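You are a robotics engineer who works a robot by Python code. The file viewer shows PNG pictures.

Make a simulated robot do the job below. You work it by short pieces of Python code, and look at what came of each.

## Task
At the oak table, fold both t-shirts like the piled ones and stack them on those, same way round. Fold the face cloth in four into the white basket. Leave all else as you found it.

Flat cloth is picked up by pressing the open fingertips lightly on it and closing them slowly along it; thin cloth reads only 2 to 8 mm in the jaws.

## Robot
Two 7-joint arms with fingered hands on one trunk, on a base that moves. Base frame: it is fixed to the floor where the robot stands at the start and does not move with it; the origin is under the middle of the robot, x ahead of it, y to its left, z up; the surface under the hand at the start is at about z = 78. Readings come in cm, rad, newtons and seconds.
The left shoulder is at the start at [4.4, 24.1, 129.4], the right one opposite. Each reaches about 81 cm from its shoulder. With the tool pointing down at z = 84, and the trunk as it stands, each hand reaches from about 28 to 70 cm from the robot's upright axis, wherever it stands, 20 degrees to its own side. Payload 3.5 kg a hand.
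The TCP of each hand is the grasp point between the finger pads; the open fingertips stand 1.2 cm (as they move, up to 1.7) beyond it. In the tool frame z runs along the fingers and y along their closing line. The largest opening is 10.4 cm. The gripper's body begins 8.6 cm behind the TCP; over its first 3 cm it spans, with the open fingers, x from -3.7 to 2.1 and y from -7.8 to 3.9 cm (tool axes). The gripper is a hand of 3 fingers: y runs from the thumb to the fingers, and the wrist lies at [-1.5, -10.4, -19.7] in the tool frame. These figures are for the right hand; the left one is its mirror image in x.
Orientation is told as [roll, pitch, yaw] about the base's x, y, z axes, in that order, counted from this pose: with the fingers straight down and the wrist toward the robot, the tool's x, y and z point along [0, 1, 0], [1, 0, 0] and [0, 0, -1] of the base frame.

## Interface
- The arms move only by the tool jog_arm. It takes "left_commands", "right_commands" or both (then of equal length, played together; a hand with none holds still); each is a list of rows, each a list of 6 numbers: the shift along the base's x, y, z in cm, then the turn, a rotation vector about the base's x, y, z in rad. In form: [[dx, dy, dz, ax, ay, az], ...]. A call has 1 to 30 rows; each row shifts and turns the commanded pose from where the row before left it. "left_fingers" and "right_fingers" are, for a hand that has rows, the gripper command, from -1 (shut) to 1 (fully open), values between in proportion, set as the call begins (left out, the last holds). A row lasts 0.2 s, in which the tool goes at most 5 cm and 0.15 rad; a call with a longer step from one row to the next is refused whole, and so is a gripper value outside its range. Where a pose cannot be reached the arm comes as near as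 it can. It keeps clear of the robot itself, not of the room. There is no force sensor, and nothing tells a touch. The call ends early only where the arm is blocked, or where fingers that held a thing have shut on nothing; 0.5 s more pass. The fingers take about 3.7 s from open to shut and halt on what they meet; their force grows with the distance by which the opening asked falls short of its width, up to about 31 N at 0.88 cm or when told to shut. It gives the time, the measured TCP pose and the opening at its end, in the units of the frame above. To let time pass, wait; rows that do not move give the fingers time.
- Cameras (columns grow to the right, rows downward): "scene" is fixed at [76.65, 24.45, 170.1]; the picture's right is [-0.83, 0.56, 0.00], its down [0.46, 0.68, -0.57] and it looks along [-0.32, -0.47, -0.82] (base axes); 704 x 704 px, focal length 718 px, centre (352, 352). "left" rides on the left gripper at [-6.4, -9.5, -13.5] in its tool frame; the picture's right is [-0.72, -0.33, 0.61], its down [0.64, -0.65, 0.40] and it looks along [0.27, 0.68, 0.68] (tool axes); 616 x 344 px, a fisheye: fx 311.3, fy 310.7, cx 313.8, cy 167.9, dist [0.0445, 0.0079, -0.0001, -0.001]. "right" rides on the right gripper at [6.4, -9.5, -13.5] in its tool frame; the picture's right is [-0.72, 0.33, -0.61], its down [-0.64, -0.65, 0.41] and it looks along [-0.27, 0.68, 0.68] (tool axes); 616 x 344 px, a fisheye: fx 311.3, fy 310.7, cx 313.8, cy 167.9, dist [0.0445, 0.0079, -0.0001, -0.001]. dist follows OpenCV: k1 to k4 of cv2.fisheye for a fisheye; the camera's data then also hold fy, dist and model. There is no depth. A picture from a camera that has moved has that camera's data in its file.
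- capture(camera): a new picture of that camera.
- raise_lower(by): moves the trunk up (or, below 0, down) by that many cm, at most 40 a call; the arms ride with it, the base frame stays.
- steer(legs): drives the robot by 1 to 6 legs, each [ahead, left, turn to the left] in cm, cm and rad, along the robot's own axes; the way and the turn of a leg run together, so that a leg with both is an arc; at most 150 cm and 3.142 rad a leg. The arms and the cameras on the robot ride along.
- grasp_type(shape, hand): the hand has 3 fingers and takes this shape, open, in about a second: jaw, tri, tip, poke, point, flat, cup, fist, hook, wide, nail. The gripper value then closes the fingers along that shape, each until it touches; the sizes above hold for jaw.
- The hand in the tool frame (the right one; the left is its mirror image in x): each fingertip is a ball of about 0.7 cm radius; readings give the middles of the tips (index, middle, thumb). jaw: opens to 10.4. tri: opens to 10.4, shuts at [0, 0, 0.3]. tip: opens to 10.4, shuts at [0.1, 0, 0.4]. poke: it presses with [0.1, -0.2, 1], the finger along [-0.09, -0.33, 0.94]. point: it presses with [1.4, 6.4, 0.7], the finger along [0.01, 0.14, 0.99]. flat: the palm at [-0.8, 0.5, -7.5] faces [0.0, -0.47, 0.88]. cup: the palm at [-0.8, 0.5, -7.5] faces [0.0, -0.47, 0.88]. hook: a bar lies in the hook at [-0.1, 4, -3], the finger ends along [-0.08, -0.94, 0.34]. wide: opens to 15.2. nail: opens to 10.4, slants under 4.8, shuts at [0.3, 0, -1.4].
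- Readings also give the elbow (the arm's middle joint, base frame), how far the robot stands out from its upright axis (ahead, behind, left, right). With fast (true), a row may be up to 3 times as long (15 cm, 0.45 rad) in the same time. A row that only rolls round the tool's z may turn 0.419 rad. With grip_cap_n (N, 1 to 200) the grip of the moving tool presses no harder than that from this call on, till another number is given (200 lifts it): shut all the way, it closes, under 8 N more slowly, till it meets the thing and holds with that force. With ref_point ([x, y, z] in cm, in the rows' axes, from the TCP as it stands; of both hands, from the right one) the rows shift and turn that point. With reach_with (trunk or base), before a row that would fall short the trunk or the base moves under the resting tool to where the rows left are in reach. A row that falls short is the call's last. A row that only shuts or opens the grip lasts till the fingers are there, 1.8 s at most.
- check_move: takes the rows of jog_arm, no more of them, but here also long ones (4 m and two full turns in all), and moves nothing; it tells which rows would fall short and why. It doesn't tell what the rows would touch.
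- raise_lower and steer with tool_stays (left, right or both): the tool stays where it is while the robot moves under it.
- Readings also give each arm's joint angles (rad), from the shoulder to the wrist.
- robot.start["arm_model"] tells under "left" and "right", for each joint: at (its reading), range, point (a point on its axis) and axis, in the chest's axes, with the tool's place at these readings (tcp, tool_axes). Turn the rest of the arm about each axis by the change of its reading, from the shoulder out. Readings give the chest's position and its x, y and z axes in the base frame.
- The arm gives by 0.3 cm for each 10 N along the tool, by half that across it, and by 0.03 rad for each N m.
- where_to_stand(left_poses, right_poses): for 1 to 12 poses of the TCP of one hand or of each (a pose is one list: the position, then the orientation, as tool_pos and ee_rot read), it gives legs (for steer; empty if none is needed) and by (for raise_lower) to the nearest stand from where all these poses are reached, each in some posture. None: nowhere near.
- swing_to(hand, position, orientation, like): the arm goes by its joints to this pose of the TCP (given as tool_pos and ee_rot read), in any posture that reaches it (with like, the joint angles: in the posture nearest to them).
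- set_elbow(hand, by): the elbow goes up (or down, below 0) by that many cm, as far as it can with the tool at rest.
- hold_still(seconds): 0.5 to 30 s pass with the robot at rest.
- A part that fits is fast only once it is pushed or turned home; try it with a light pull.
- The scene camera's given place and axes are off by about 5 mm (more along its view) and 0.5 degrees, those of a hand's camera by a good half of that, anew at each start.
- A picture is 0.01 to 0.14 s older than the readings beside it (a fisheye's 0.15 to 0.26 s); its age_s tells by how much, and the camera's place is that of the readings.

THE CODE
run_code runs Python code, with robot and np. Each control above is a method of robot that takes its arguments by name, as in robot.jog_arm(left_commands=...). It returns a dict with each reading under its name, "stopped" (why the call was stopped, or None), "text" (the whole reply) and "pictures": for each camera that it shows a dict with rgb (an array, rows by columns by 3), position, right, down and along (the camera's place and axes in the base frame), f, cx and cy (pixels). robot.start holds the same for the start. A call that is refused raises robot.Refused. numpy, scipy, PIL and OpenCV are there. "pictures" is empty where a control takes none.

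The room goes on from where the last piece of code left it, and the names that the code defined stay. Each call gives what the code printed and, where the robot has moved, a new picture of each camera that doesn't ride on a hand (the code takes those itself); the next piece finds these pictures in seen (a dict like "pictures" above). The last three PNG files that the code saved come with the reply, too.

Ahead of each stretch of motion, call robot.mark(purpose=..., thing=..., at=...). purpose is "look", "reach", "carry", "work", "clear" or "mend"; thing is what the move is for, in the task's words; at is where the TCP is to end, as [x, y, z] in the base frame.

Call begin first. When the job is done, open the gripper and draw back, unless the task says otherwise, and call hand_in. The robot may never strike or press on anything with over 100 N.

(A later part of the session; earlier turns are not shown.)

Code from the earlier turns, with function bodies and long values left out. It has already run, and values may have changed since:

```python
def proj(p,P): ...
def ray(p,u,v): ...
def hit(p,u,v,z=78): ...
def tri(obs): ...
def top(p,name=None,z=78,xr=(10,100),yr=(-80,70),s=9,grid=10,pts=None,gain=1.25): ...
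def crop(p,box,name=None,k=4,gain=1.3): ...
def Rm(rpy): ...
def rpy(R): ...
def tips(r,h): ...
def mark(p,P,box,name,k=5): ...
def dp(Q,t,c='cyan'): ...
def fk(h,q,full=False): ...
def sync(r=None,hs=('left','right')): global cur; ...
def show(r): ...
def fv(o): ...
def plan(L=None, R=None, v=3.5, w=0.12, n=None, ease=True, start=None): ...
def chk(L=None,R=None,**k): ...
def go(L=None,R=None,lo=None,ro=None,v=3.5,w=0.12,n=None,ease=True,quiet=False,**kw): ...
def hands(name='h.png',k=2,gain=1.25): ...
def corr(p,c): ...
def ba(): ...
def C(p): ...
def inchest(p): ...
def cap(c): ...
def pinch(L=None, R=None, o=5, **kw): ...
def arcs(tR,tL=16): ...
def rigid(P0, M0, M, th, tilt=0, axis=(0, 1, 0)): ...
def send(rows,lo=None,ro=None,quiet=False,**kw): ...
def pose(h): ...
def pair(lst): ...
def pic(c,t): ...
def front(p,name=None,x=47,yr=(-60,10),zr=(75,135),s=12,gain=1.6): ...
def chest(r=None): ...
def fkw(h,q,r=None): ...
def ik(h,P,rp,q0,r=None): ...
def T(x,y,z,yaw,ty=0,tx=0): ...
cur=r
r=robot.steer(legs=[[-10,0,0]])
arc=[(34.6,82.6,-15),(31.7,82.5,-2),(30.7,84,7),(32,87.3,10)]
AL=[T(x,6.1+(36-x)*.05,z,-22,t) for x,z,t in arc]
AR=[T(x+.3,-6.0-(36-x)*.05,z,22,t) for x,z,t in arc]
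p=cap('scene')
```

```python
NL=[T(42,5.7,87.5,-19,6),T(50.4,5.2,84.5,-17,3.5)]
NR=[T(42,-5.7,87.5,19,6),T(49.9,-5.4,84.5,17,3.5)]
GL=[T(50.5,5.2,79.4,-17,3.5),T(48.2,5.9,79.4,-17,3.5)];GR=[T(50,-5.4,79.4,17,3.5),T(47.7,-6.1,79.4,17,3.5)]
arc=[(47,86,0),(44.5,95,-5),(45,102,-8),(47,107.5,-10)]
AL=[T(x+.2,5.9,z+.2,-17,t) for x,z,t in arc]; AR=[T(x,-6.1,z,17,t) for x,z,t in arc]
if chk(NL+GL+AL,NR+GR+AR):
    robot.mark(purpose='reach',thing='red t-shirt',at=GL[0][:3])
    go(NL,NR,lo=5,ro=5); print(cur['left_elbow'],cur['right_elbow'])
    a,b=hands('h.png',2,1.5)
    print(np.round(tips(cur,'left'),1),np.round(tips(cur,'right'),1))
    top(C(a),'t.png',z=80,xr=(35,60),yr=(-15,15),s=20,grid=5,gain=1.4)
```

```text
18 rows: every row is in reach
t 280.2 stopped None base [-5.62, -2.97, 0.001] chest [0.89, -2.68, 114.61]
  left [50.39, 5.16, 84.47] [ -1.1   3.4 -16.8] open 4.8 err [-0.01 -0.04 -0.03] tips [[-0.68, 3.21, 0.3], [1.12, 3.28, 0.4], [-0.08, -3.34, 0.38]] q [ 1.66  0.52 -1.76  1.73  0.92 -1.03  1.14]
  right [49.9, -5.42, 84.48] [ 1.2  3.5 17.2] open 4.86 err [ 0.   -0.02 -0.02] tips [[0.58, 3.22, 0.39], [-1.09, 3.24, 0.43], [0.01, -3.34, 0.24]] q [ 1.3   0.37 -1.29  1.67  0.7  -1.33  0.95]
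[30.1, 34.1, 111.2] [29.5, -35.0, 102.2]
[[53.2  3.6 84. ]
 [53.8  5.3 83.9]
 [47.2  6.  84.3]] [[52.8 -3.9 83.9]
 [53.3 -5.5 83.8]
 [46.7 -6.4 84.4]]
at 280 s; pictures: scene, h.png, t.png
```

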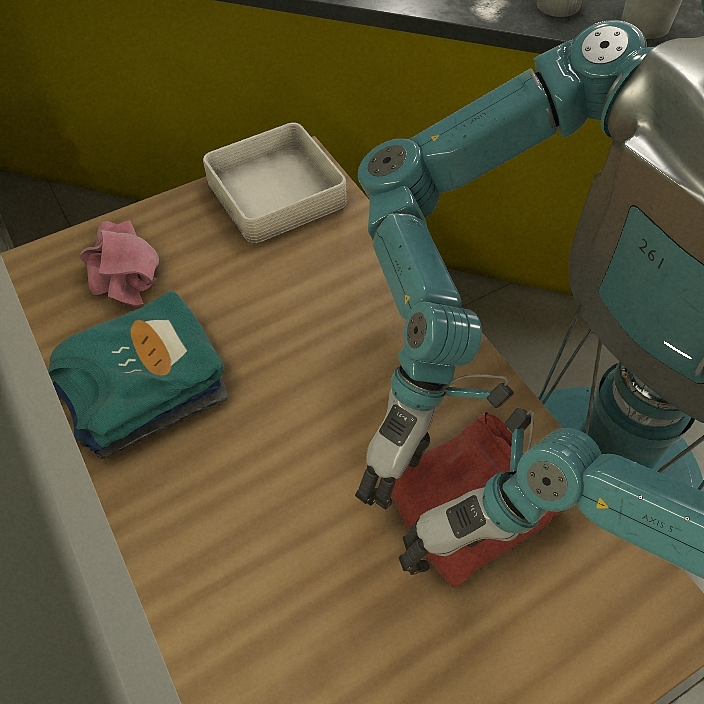

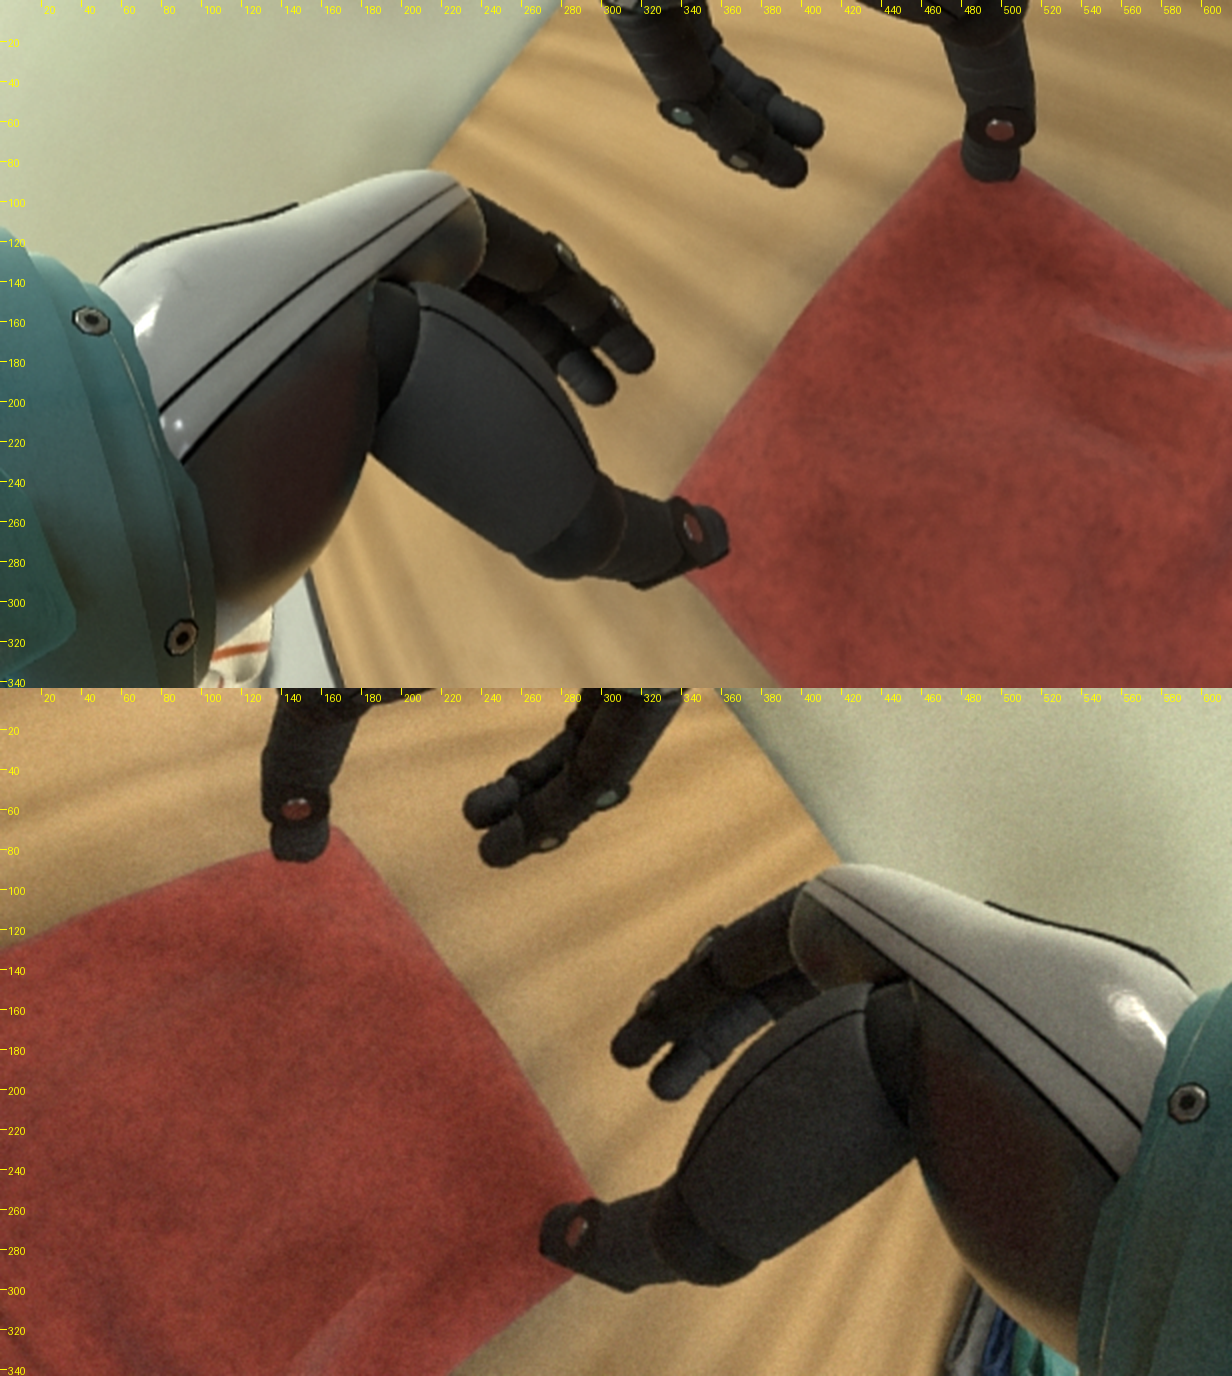

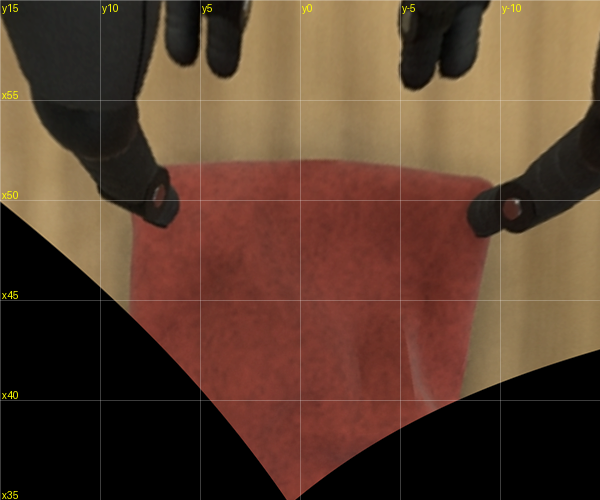

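```python
go([T(50.7,5.2,79.4,-17,3.5)],[T(50.2,-5.4,79.4,17,3.5)],n=5,quiet=True)
pinch([-2.3,0.7,0],[-2.3,-0.7,0])
robot.mark(purpose='carry',thing='red t-shirt',at=[64,-35.8,87.9])
go(AL[:1],AR[:1],v=2,quiet=True)
a,b=hands('h.png',2,1.5)
```

```text
t 284.2 stopped None base [-5.62, -2.97, 0.001] chest [0.78, -2.68, 114.71]
  left [48.4, 5.68, 79.84] [ -1.3   3.1 -16.9] open 0.0 err [-0.   -0.22  0.44] tips [[-0.52, 0.49, 0.54], [1.08, 0.36, 0.54], [-0.04, -1.33, 0.36]] q [ 1.56  0.54 -1.8   1.76  0.78 -0.98  1.22]
  right [47.98, -6.04, 79.8] [ 1.1  3.2 17.1] open 0.0 err [0.08 0.06 0.4 ] tips [[1.17, 0.2, 0.4], [-1.01, 0.43, 0.52], [0.05, -1.53, 0.37]] q [ 1.21  0.41 -1.35  1.7   0.6  -1.26  1.  ]
at 286 s; pictures: scene, h.png
```

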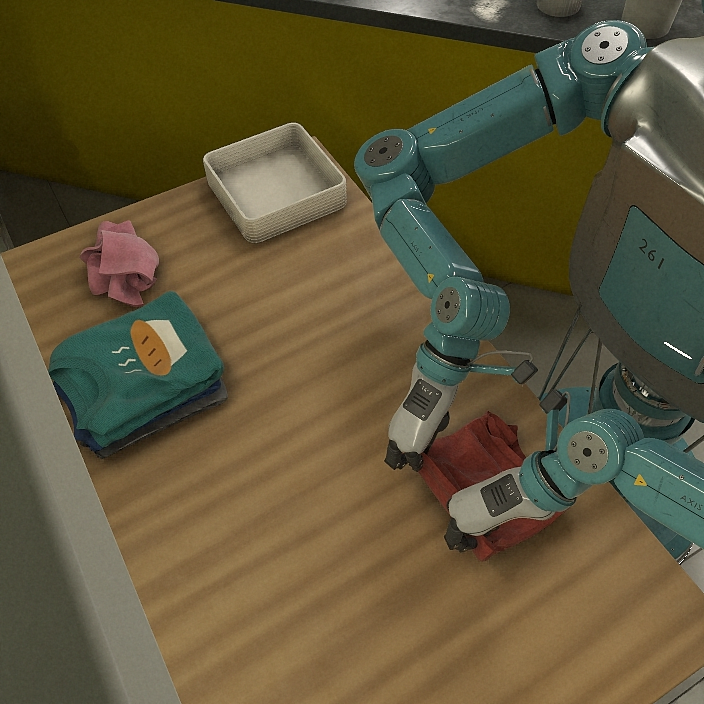

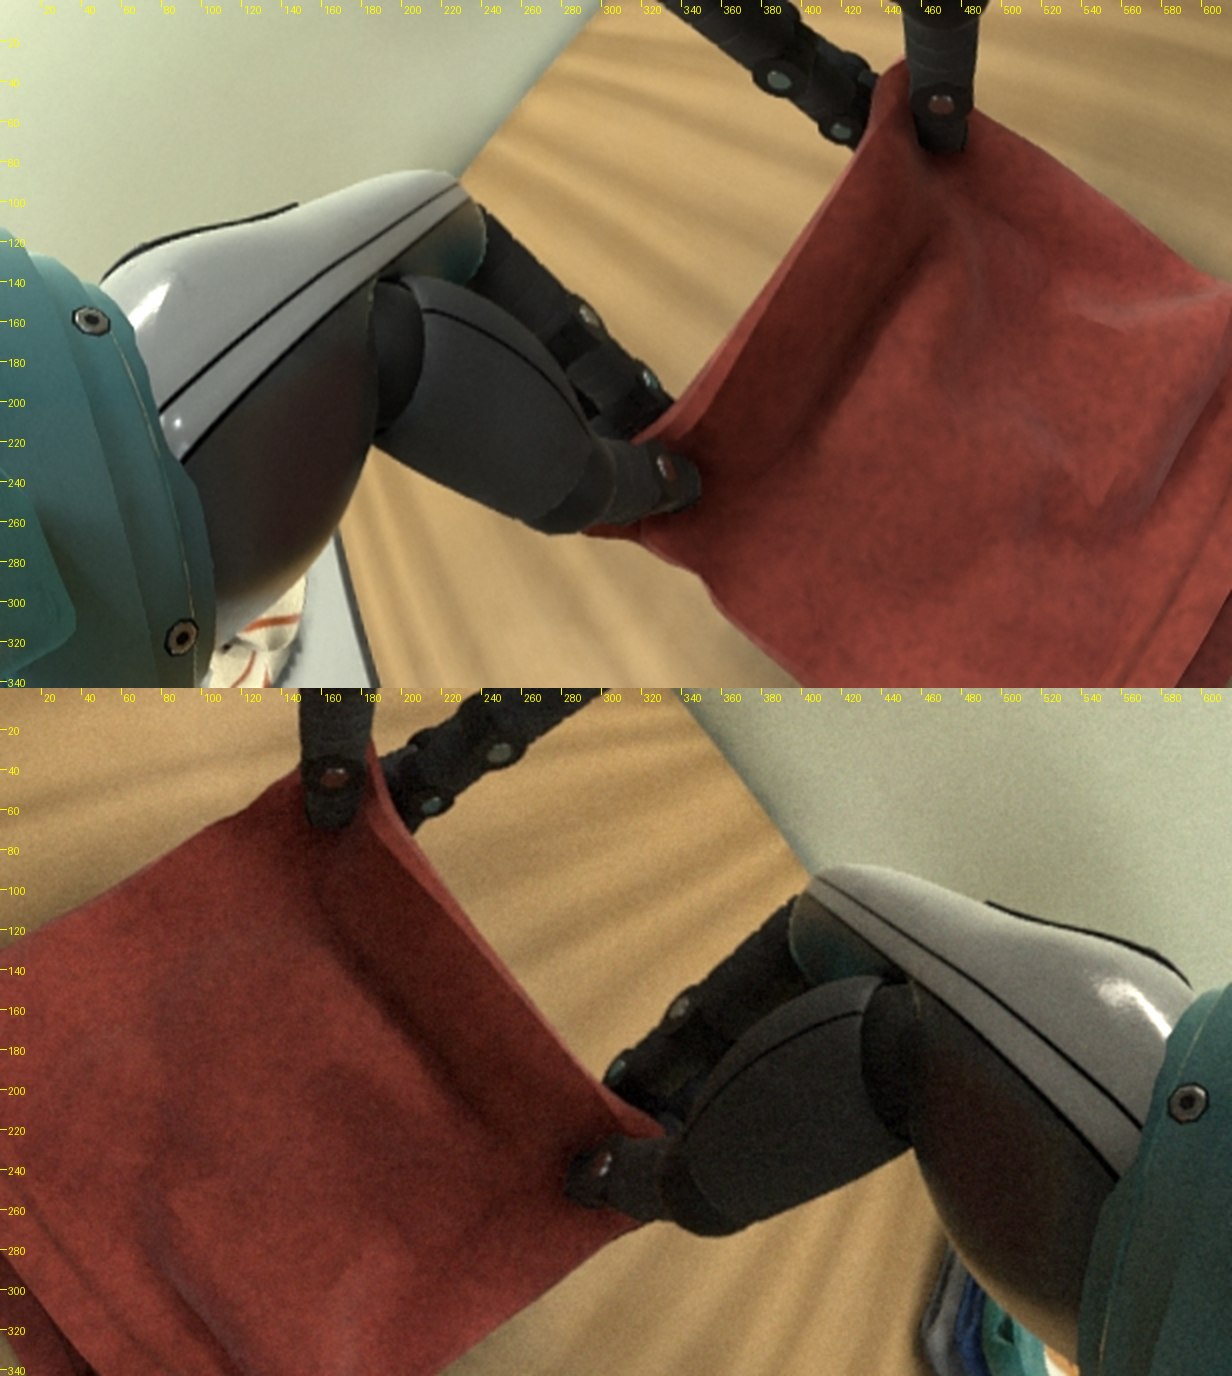

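```python
arc=[(44.5,95,-5),(46,103,-10),(49,108.5,-15)]
AL=[T(x+.1,5.9,z+.2,-17,t) for x,z,t in arc]; AR=[T(x,-6.1,z,17,t) for x,z,t in arc]
if chk(AL,AR,v=3): go(AL,AR,v=3)
p=cap('scene'); crop(p,(300,280,640,620),'c.png',k=3,gain=1.6)
a,b=hands('h.png',2,1.5)
```

```text
10 rows: every row is in reach
t 288.2 stopped None base [-5.62, -2.96, 0.001] chest [0.9, -2.68, 114.63]
  left [49.03, 5.82, 108.63] [  4.1 -14.3 -17.3] open 0.0 err [-0.07 -0.08 -0.07] tips [[-0.51, 0.32, 0.41], [1.08, 0.36, 0.54], [0.08, -1.5, 0.4]] q [ 2.06  0.64 -1.54  2.03  1.04 -1.31  1.16]
  right [48.93, -6.04, 108.41] [ -4.2 -14.2  17.8] open 0.0 err [-0.07  0.06 -0.09] tips [[0.68, 0.3, 0.5], [-1.1, 0.31, 0.65], [0.04, -1.37, 0.41]] q [ 1.66  0.39 -1.09  1.96  0.79 -1.68  0.99]
at 289 s; pictures: scene, c.png, h.png
```

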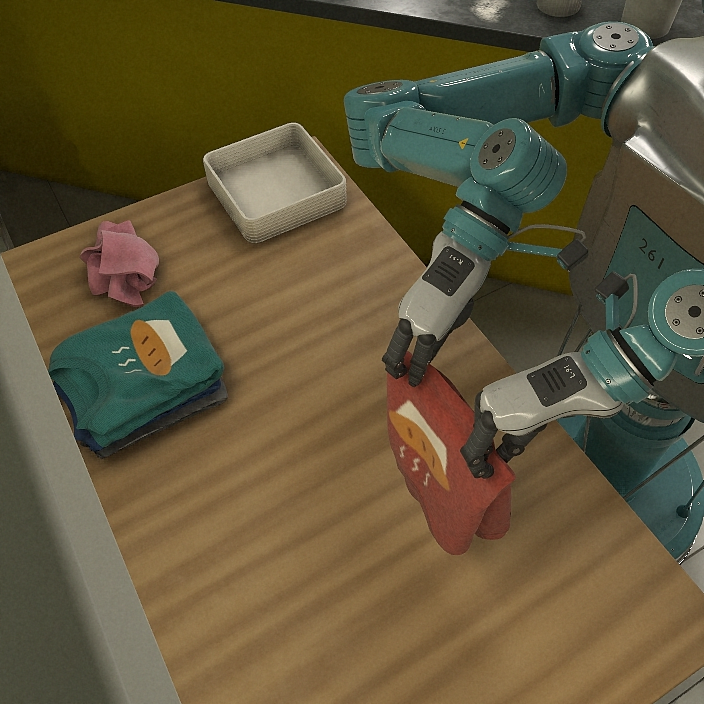

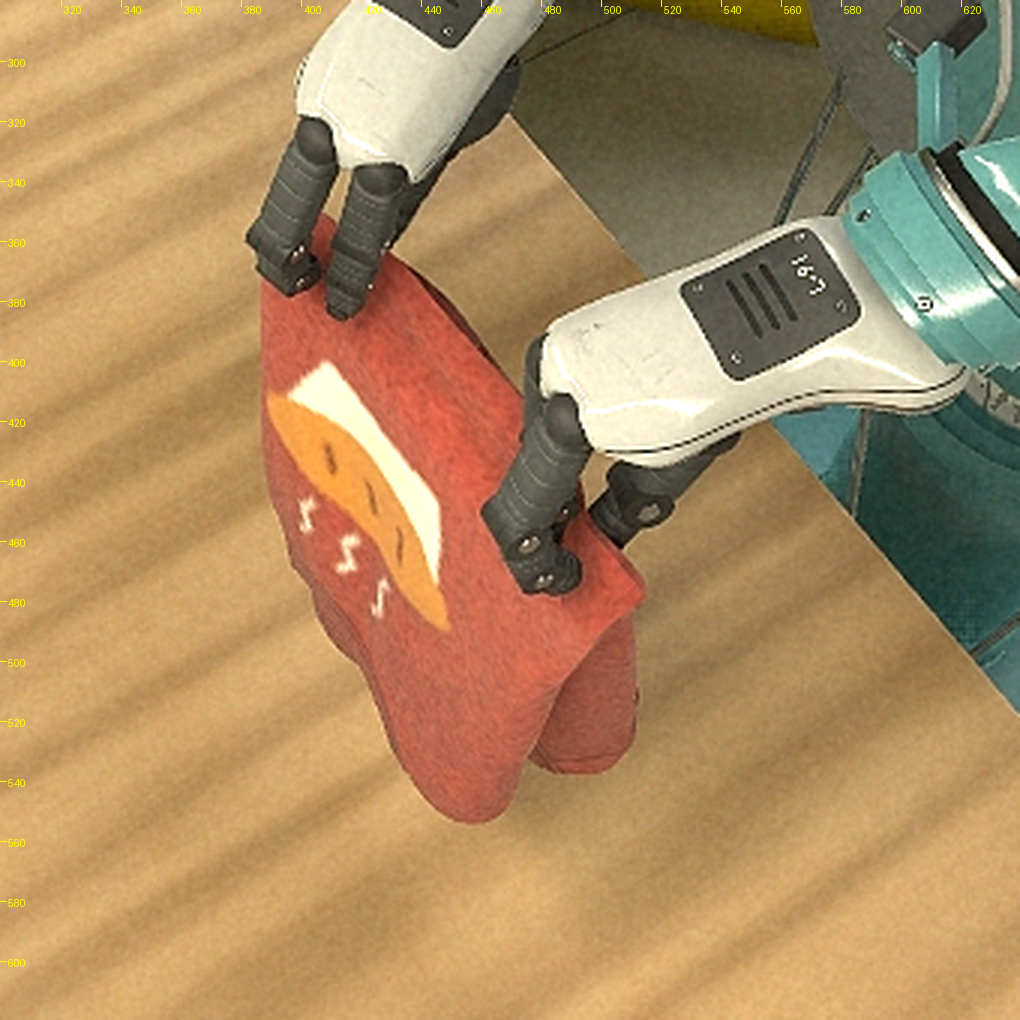

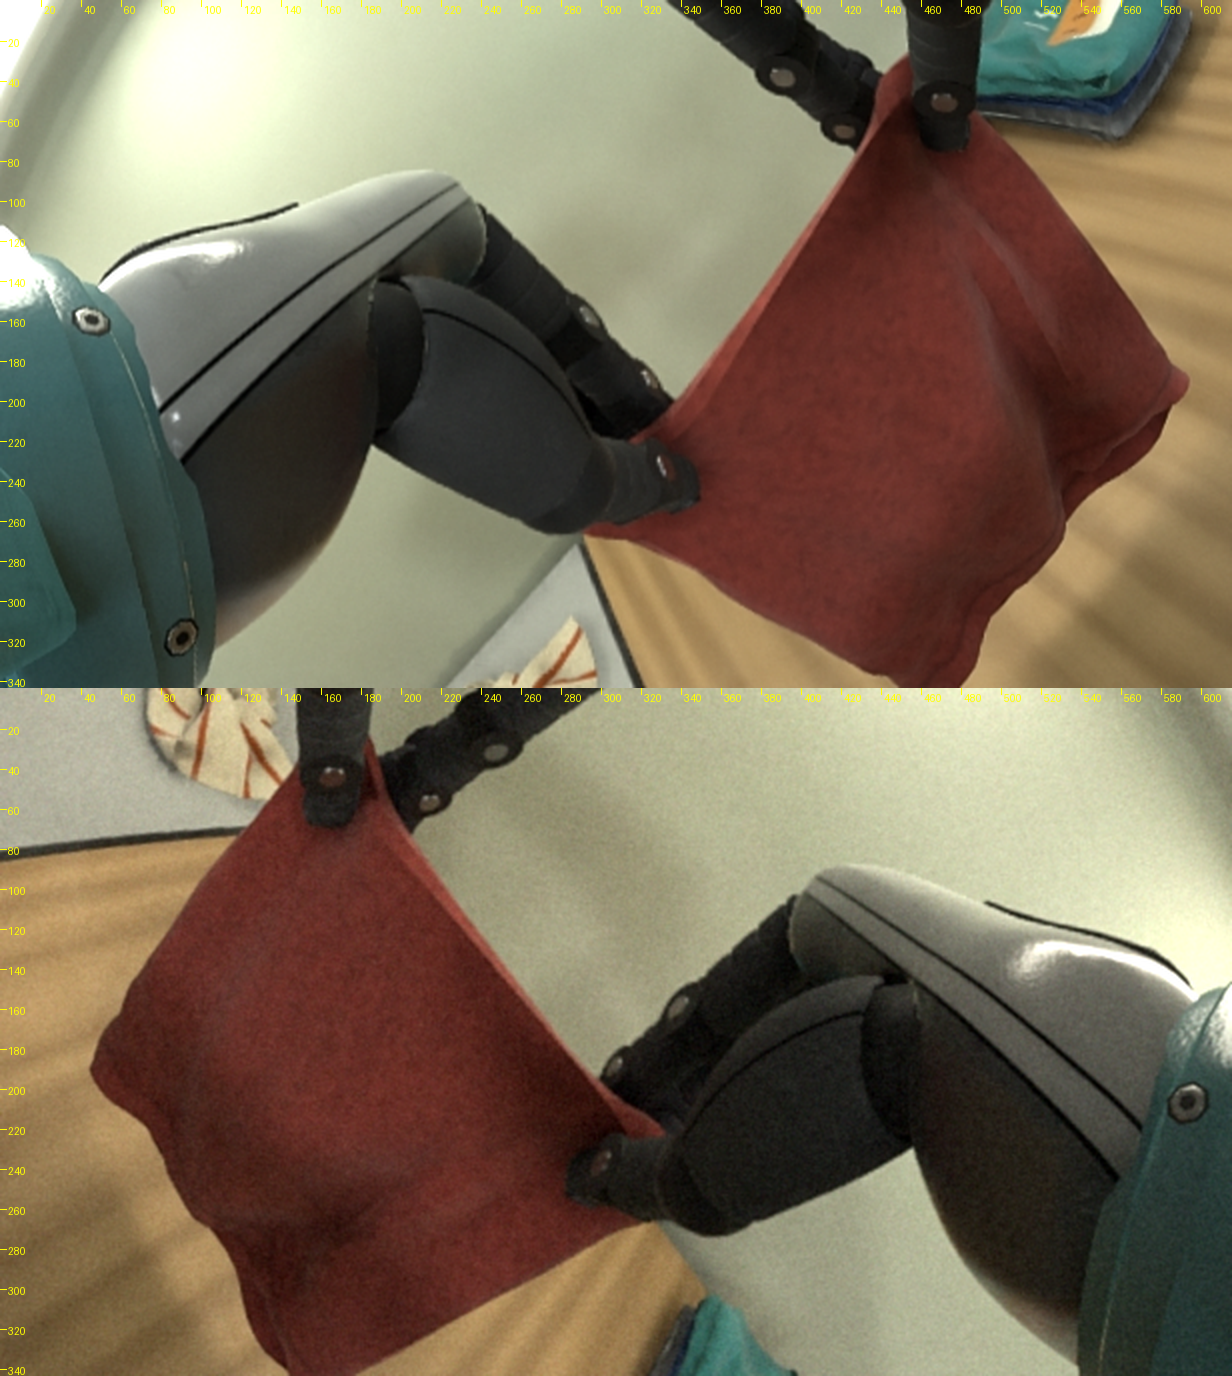

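```python
r=robot.steer(legs=[[9.6,-23,0]]); sync(r); show(r)
def two(lst,half=6.0,yw=17,dx=0,dz=0):
    return [T(x+dx,y+half,z+dz,-yw,t) for x,y,z,t in lst],[T(x-dx,y-half,z-dz,yw,t) for x,y,z,t in lst]
y0=-41.6
P1=[(68,-35,108.5,-30),(81.3,y0,107,-45)]
P2=[(80.8,y0,104.8,-45),(77.3,y0,103.2,-44),(72.3,y0,99.6,-41),(67.7,y0,94.1,-37),(65.2,y0,89.8,-34),(64,y0,88,-32)]
chk(*two(P1+P2))
p=cap('scene'); a,b=hands('h.png',2,1.5)
top(C(p),'t.png',z=85,xr=(50,92),yr=(-60,-20),s=22,grid=5,gain=1.5)
```

```text
t 291.1 stopped None base [3.91, -25.85, 0.007] chest [10.41, -26.02, 114.63]
  left [58.52, -17.49, 108.7] [  4.2 -14.3 -17.2] open 0.0 err [0. 0. 0.] tips [[-0.51, 0.32, 0.41], [1.08, 0.36, 0.54], [0.08, -1.5, 0.4]] q [ 2.06  0.64 -1.54  2.03  1.04 -1.32  1.16]
  right [58.45, -29.31, 108.49] [ -4.4 -14.3  17.5] open 0.0 err [0. 0. 0.] tips [[0.68, 0.3, 0.5], [-1.1, 0.31, 0.65], [0.04, -1.37, 0.41]] q [ 1.66  0.38 -1.09  1.96  0.78 -1.69  1.  ]
18 rows: every row is in reach
at 291 s; pictures: scene, h.png, t.png
```

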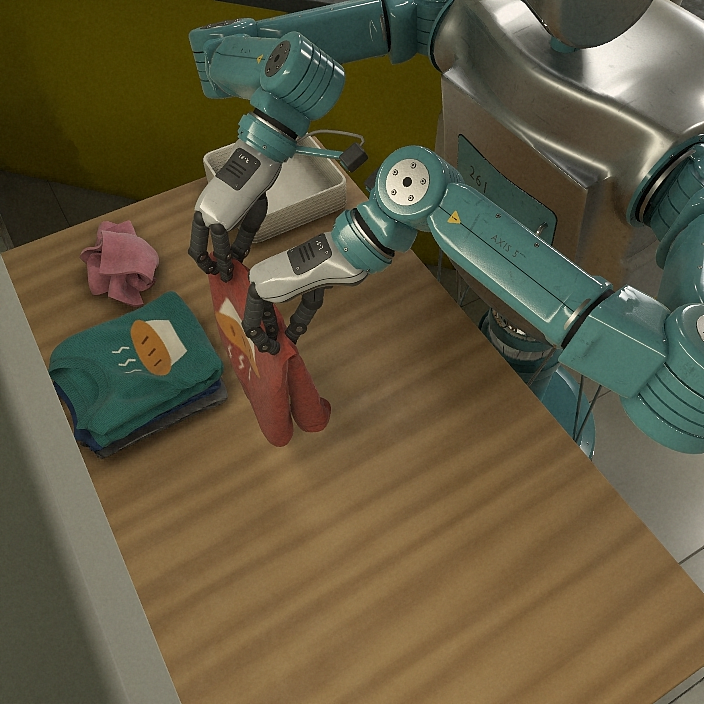

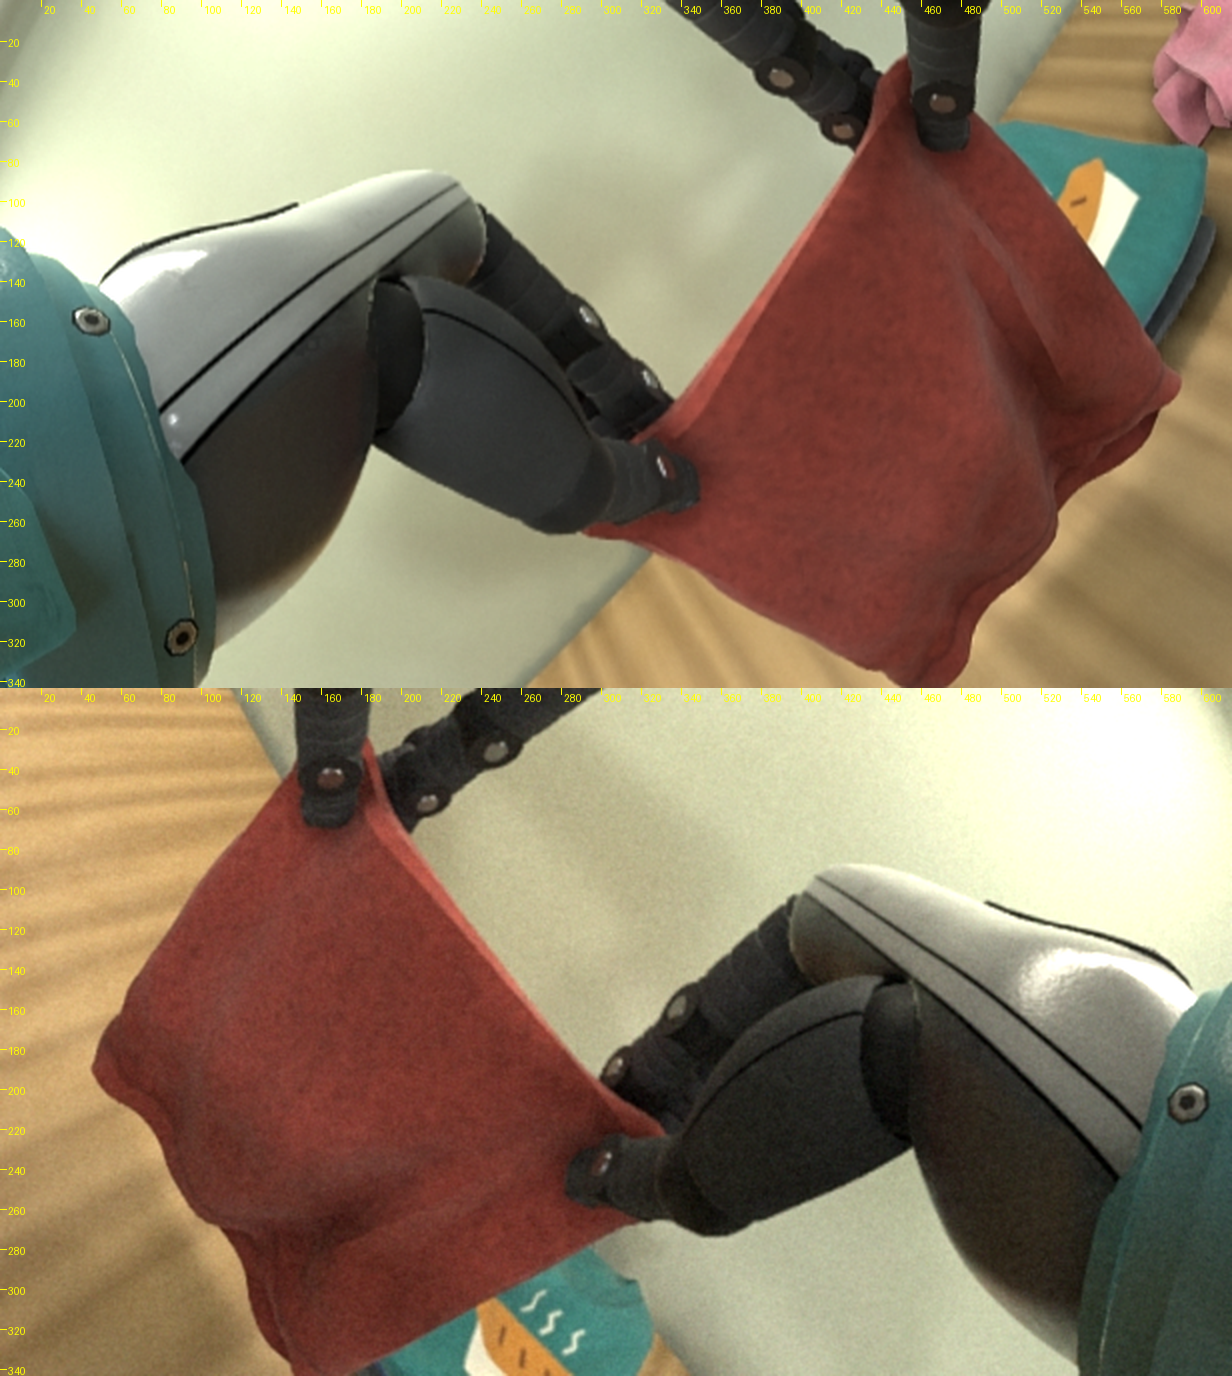

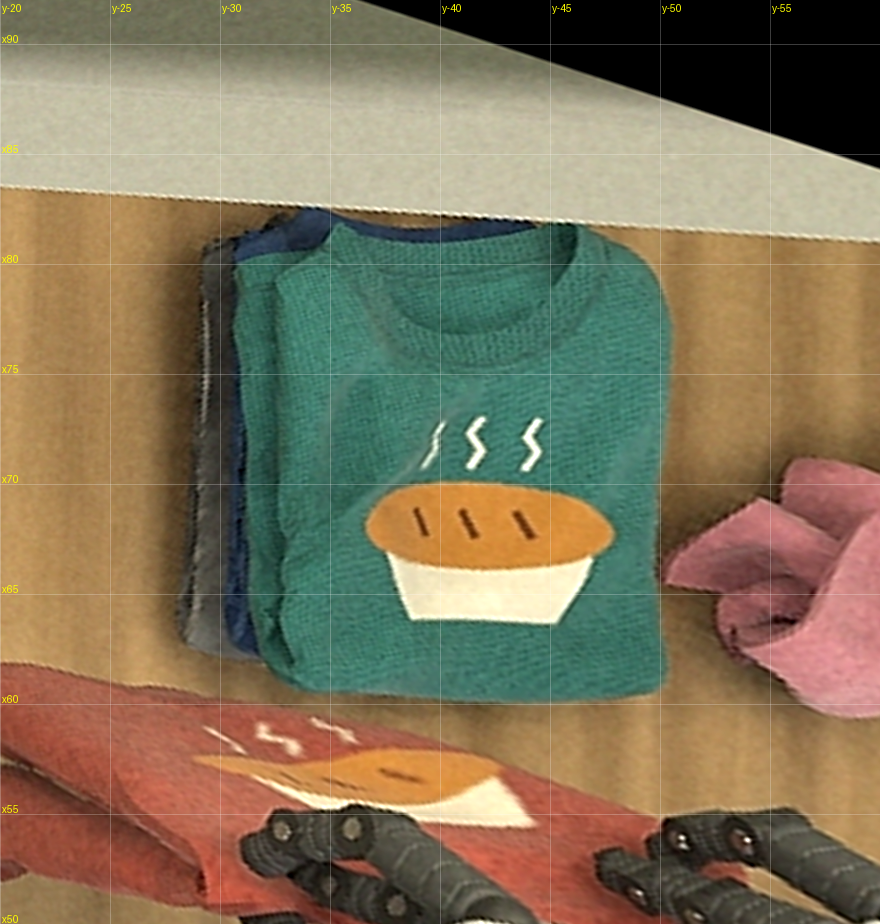

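```python
go(*two(P1),v=3.0)
p=cap('scene'); a,b=hands('h.png',2,1.5)
crop(p,(0,200,300,500),'c.png',k=4,gain=1.6)
```

```text
t 295.0 stopped None base [3.93, -25.89, 0.007] chest [10.4, -26.03, 114.71]
  left [81.29, -35.73, 106.93] [ 16.  -42.5 -23.3] open 0.0 err [-0.01 -0.13 -0.07] tips [[-0.51, 0.32, 0.41], [1.08, 0.36, 0.54], [0.11, -1.4, 0.41]] q [ 1.78 -0.22 -1.65  0.7   0.28 -0.73  1.24]
  right [81.21, -47.49, 106.9] [-16.2 -42.2  23.5] open 0.0 err [-0.09  0.11 -0.1 ] tips [[0.68, 0.3, 0.5], [-1.07, 0.56, 0.57], [0.04, -1.37, 0.41]] q [ 1.44  0.65 -1.05  1.4   0.41 -0.63  0.62]
at 295 s; pictures: scene, h.png, c.png
```

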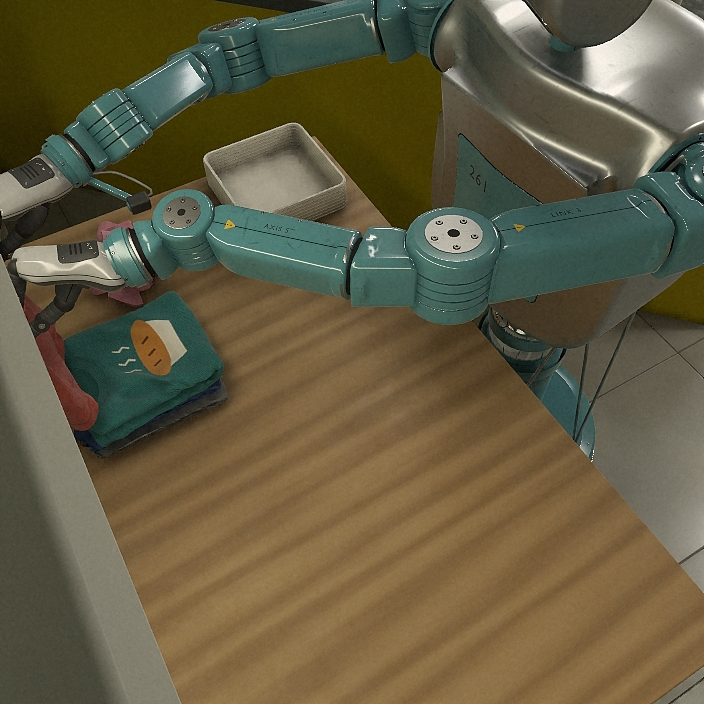

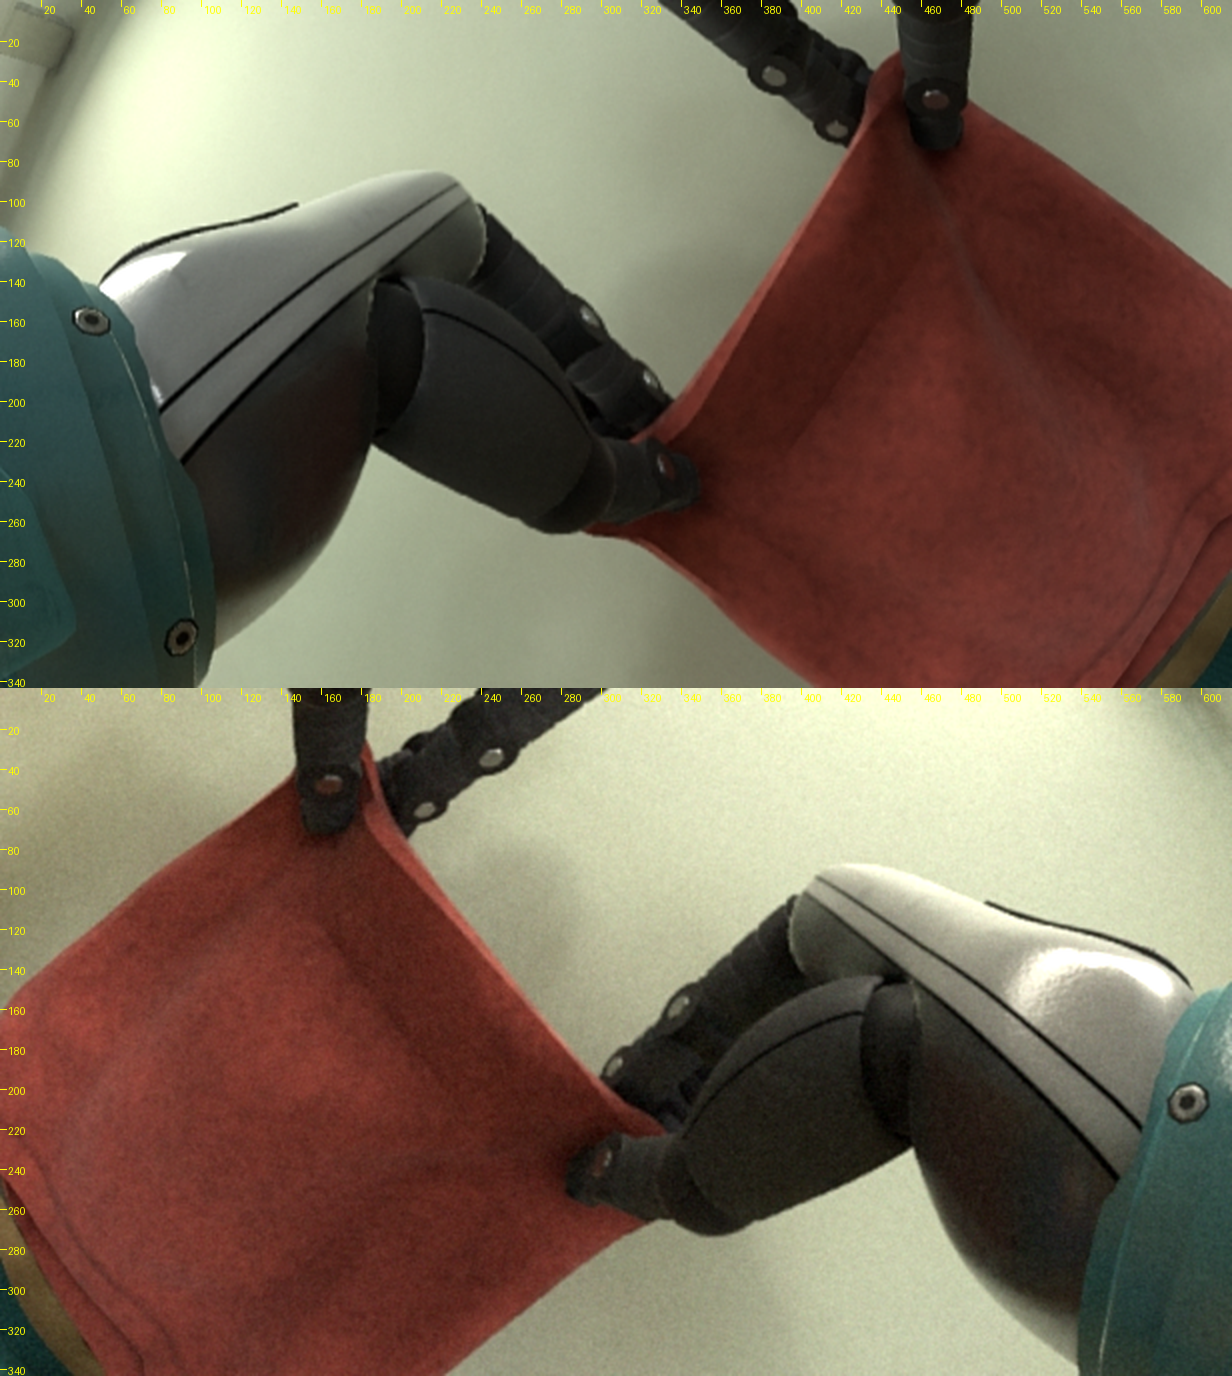

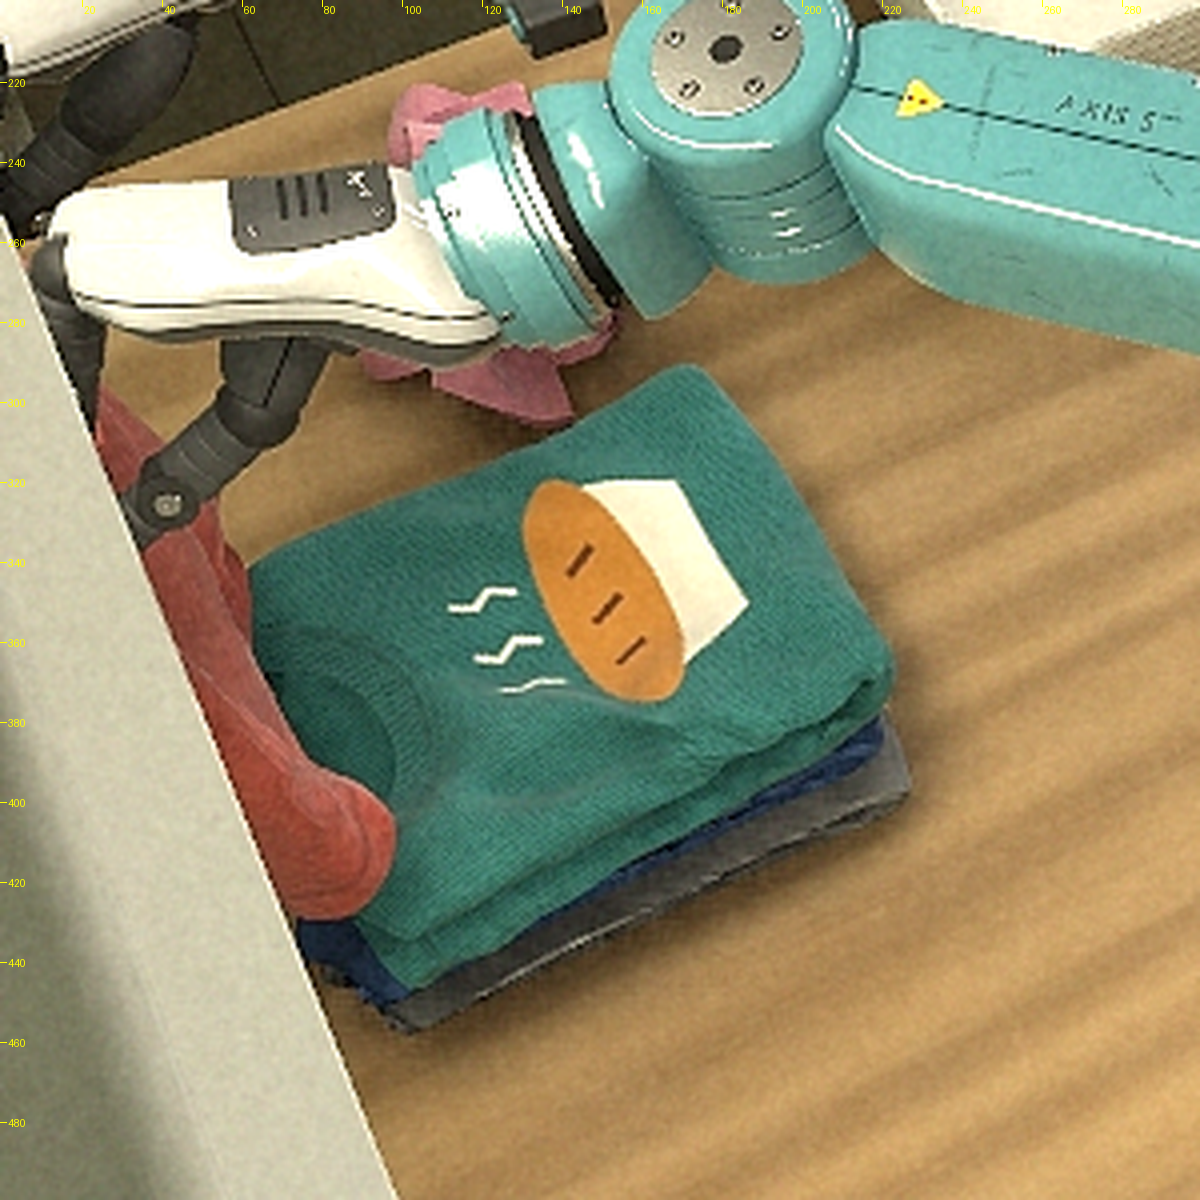

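```python
print(hit(C(p),88,425,89.5))
go(*two(P2[:-1]),v=2.2)
p=cap('scene'); a,b=hands('h.png',2,1.5)
top(C(p),'t.png',z=87,xr=(50,92),yr=(-60,-20),s=22,grid=5,gain=1.5)
```

```text
[ 80.17976798 -31.81527196  89.5       ]
t 300.5 stopped None base [3.93, -25.89, 0.007] chest [10.4, -26.04, 114.7]
  left [65.14, -35.7, 89.83] [ 11.  -32.6 -20.2] open 0.0 err [-0.06 -0.1   0.03] tips [[-0.51, 0.32, 0.41], [1.15, 0.41, 0.43], [0.11, -1.48, 0.36]] q [ 1.49  0.02 -1.72  1.48  0.06 -1.26  1.48]
  right [65.14, -47.51, 89.83] [-11.2 -32.5  20.6] open 0.0 err [-0.06  0.09  0.03] tips [[0.68, 0.3, 0.5], [-1.07, 0.56, 0.57], [0.04, -1.37, 0.41]] q [ 0.91  0.93 -1.    1.99  0.06 -0.82  0.96]
at 301 s; pictures: scene, h.png, t.png
```

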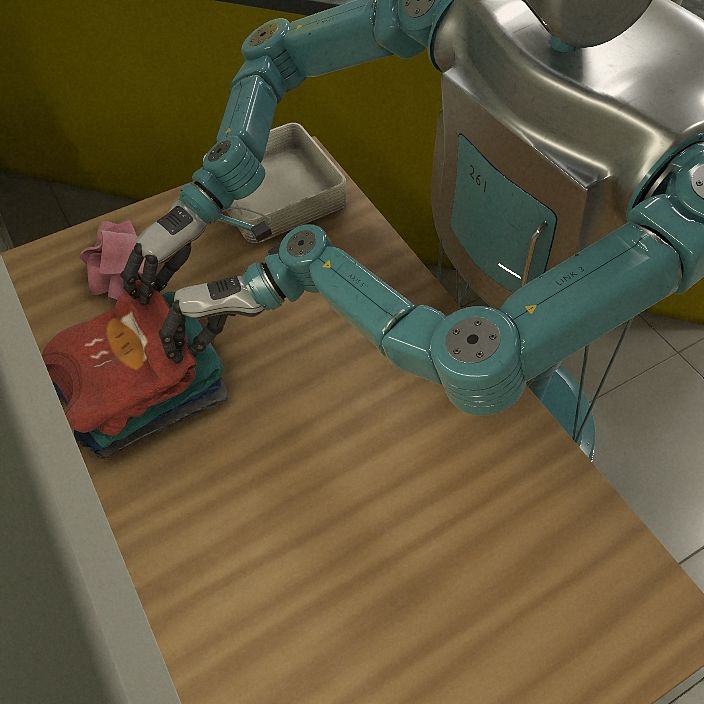

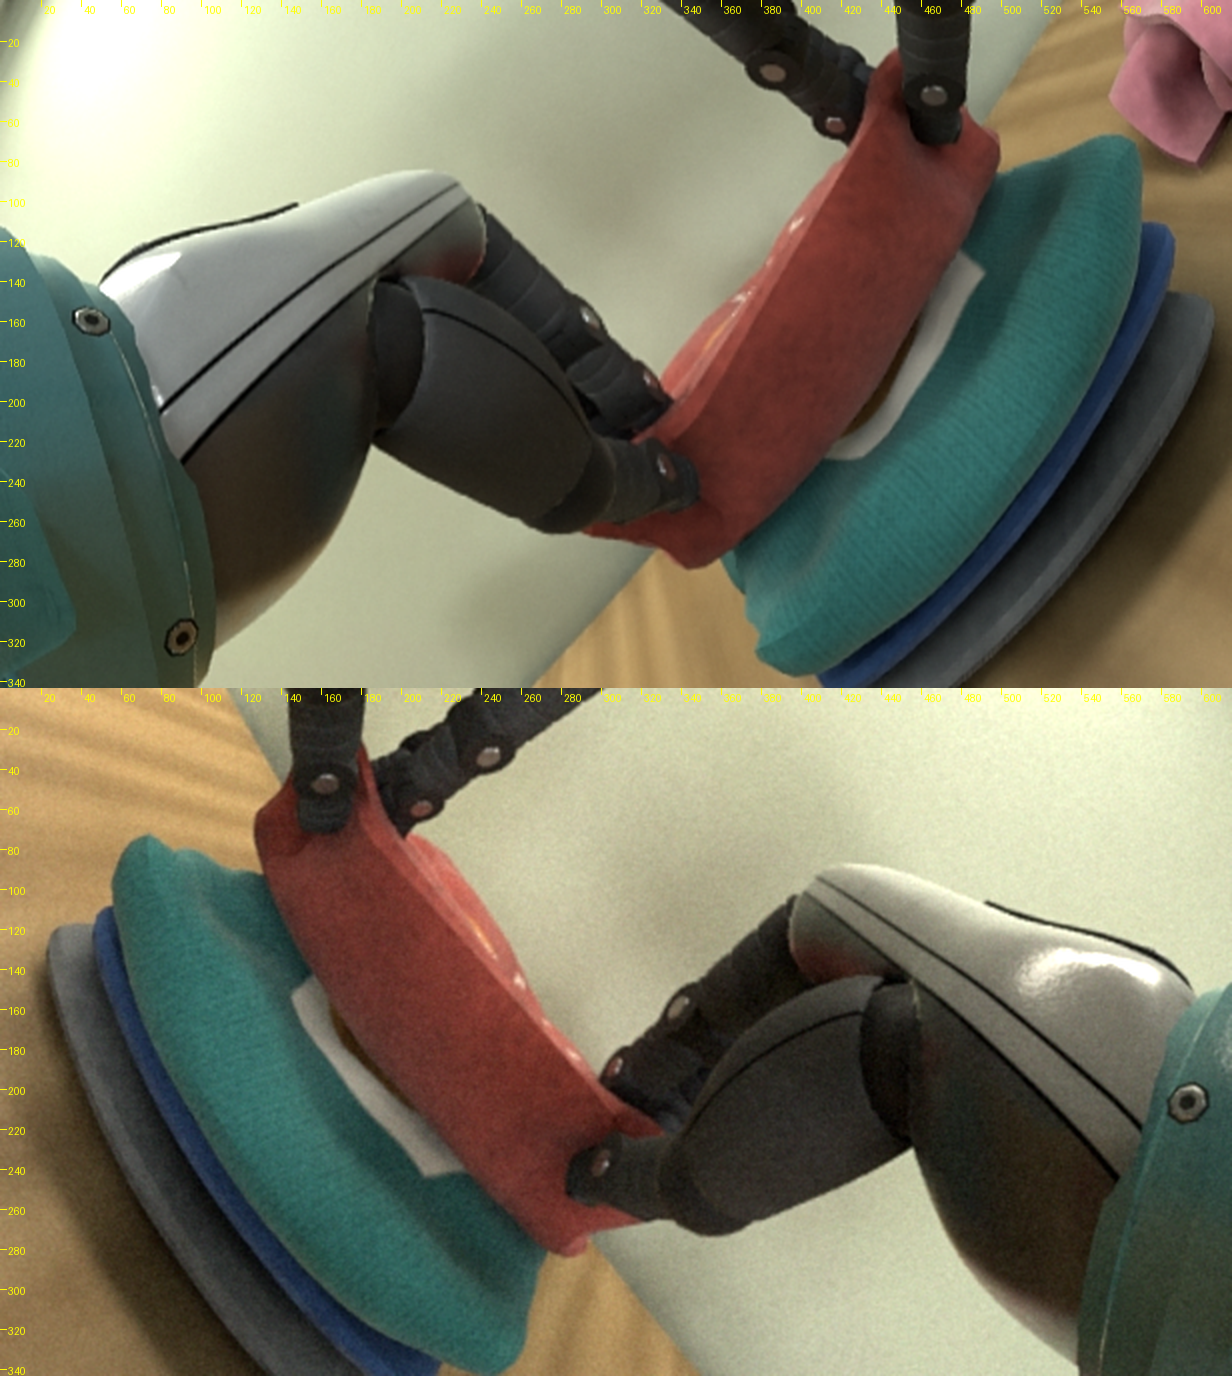

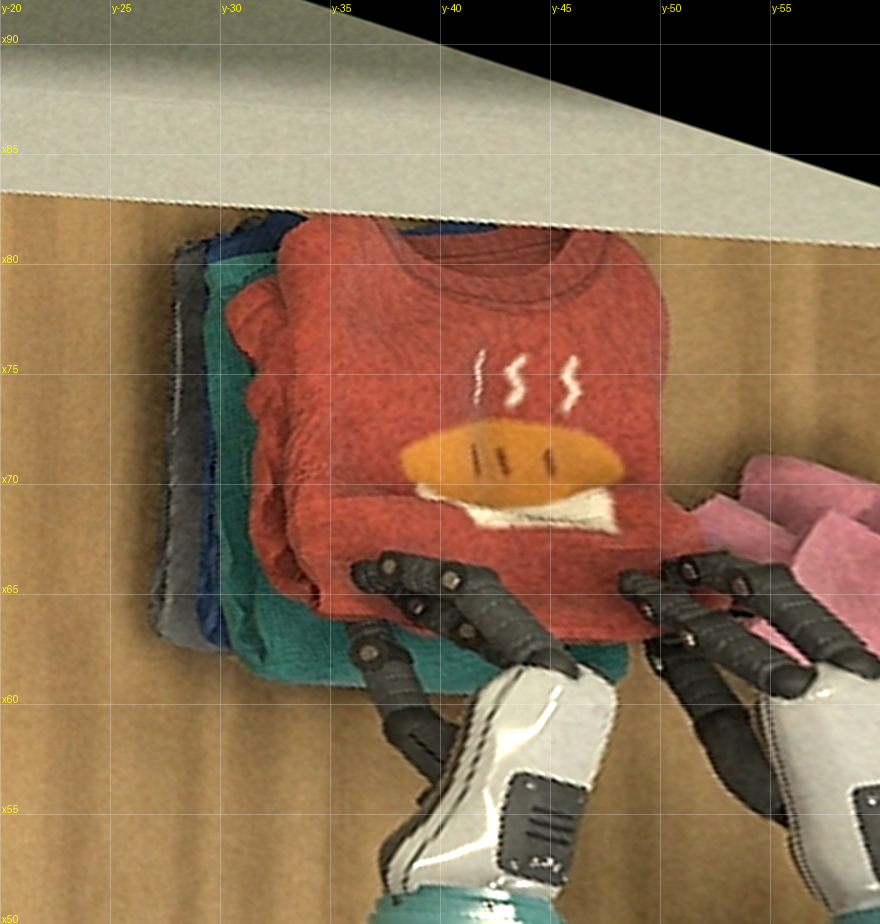

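```python
P3=[(63.6,-41.5,88.9,-34),(62.7,-41.4,87.7,-36)]
go(*two(P3),v=1.2)
p=cap('scene'); a,b=hands('h.png',2,1.5)
top(C(p),'t.png',z=87,xr=(50,92),yr=(-60,-20),s=22,grid=5,gain=1.5)
```

```text
t 304.8 stopped None base [3.93, -25.89, 0.007] chest [10.4, -26.05, 114.7]
  left [62.63, -35.5, 87.73] [ 11.9 -34.3 -20.8] open 0.0 err [-0.07 -0.1   0.03] tips [[-0.51, 0.32, 0.41], [1.15, 0.41, 0.43], [0.11, -1.48, 0.36]] q [ 1.44  0.03 -1.76  1.55 -0.04 -1.34  1.53]
  right [62.65, -47.33, 87.66] [-11.9 -34.2  20.8] open 0.0 err [-0.05  0.07 -0.04] tips [[0.68, 0.3, 0.5], [-1.07, 0.56, 0.57], [0.04, -1.37, 0.41]] q [ 0.78  0.94 -0.97  2.06 -0.11 -0.81  1.05]
at 305 s; pictures: scene, h.png, t.png
```

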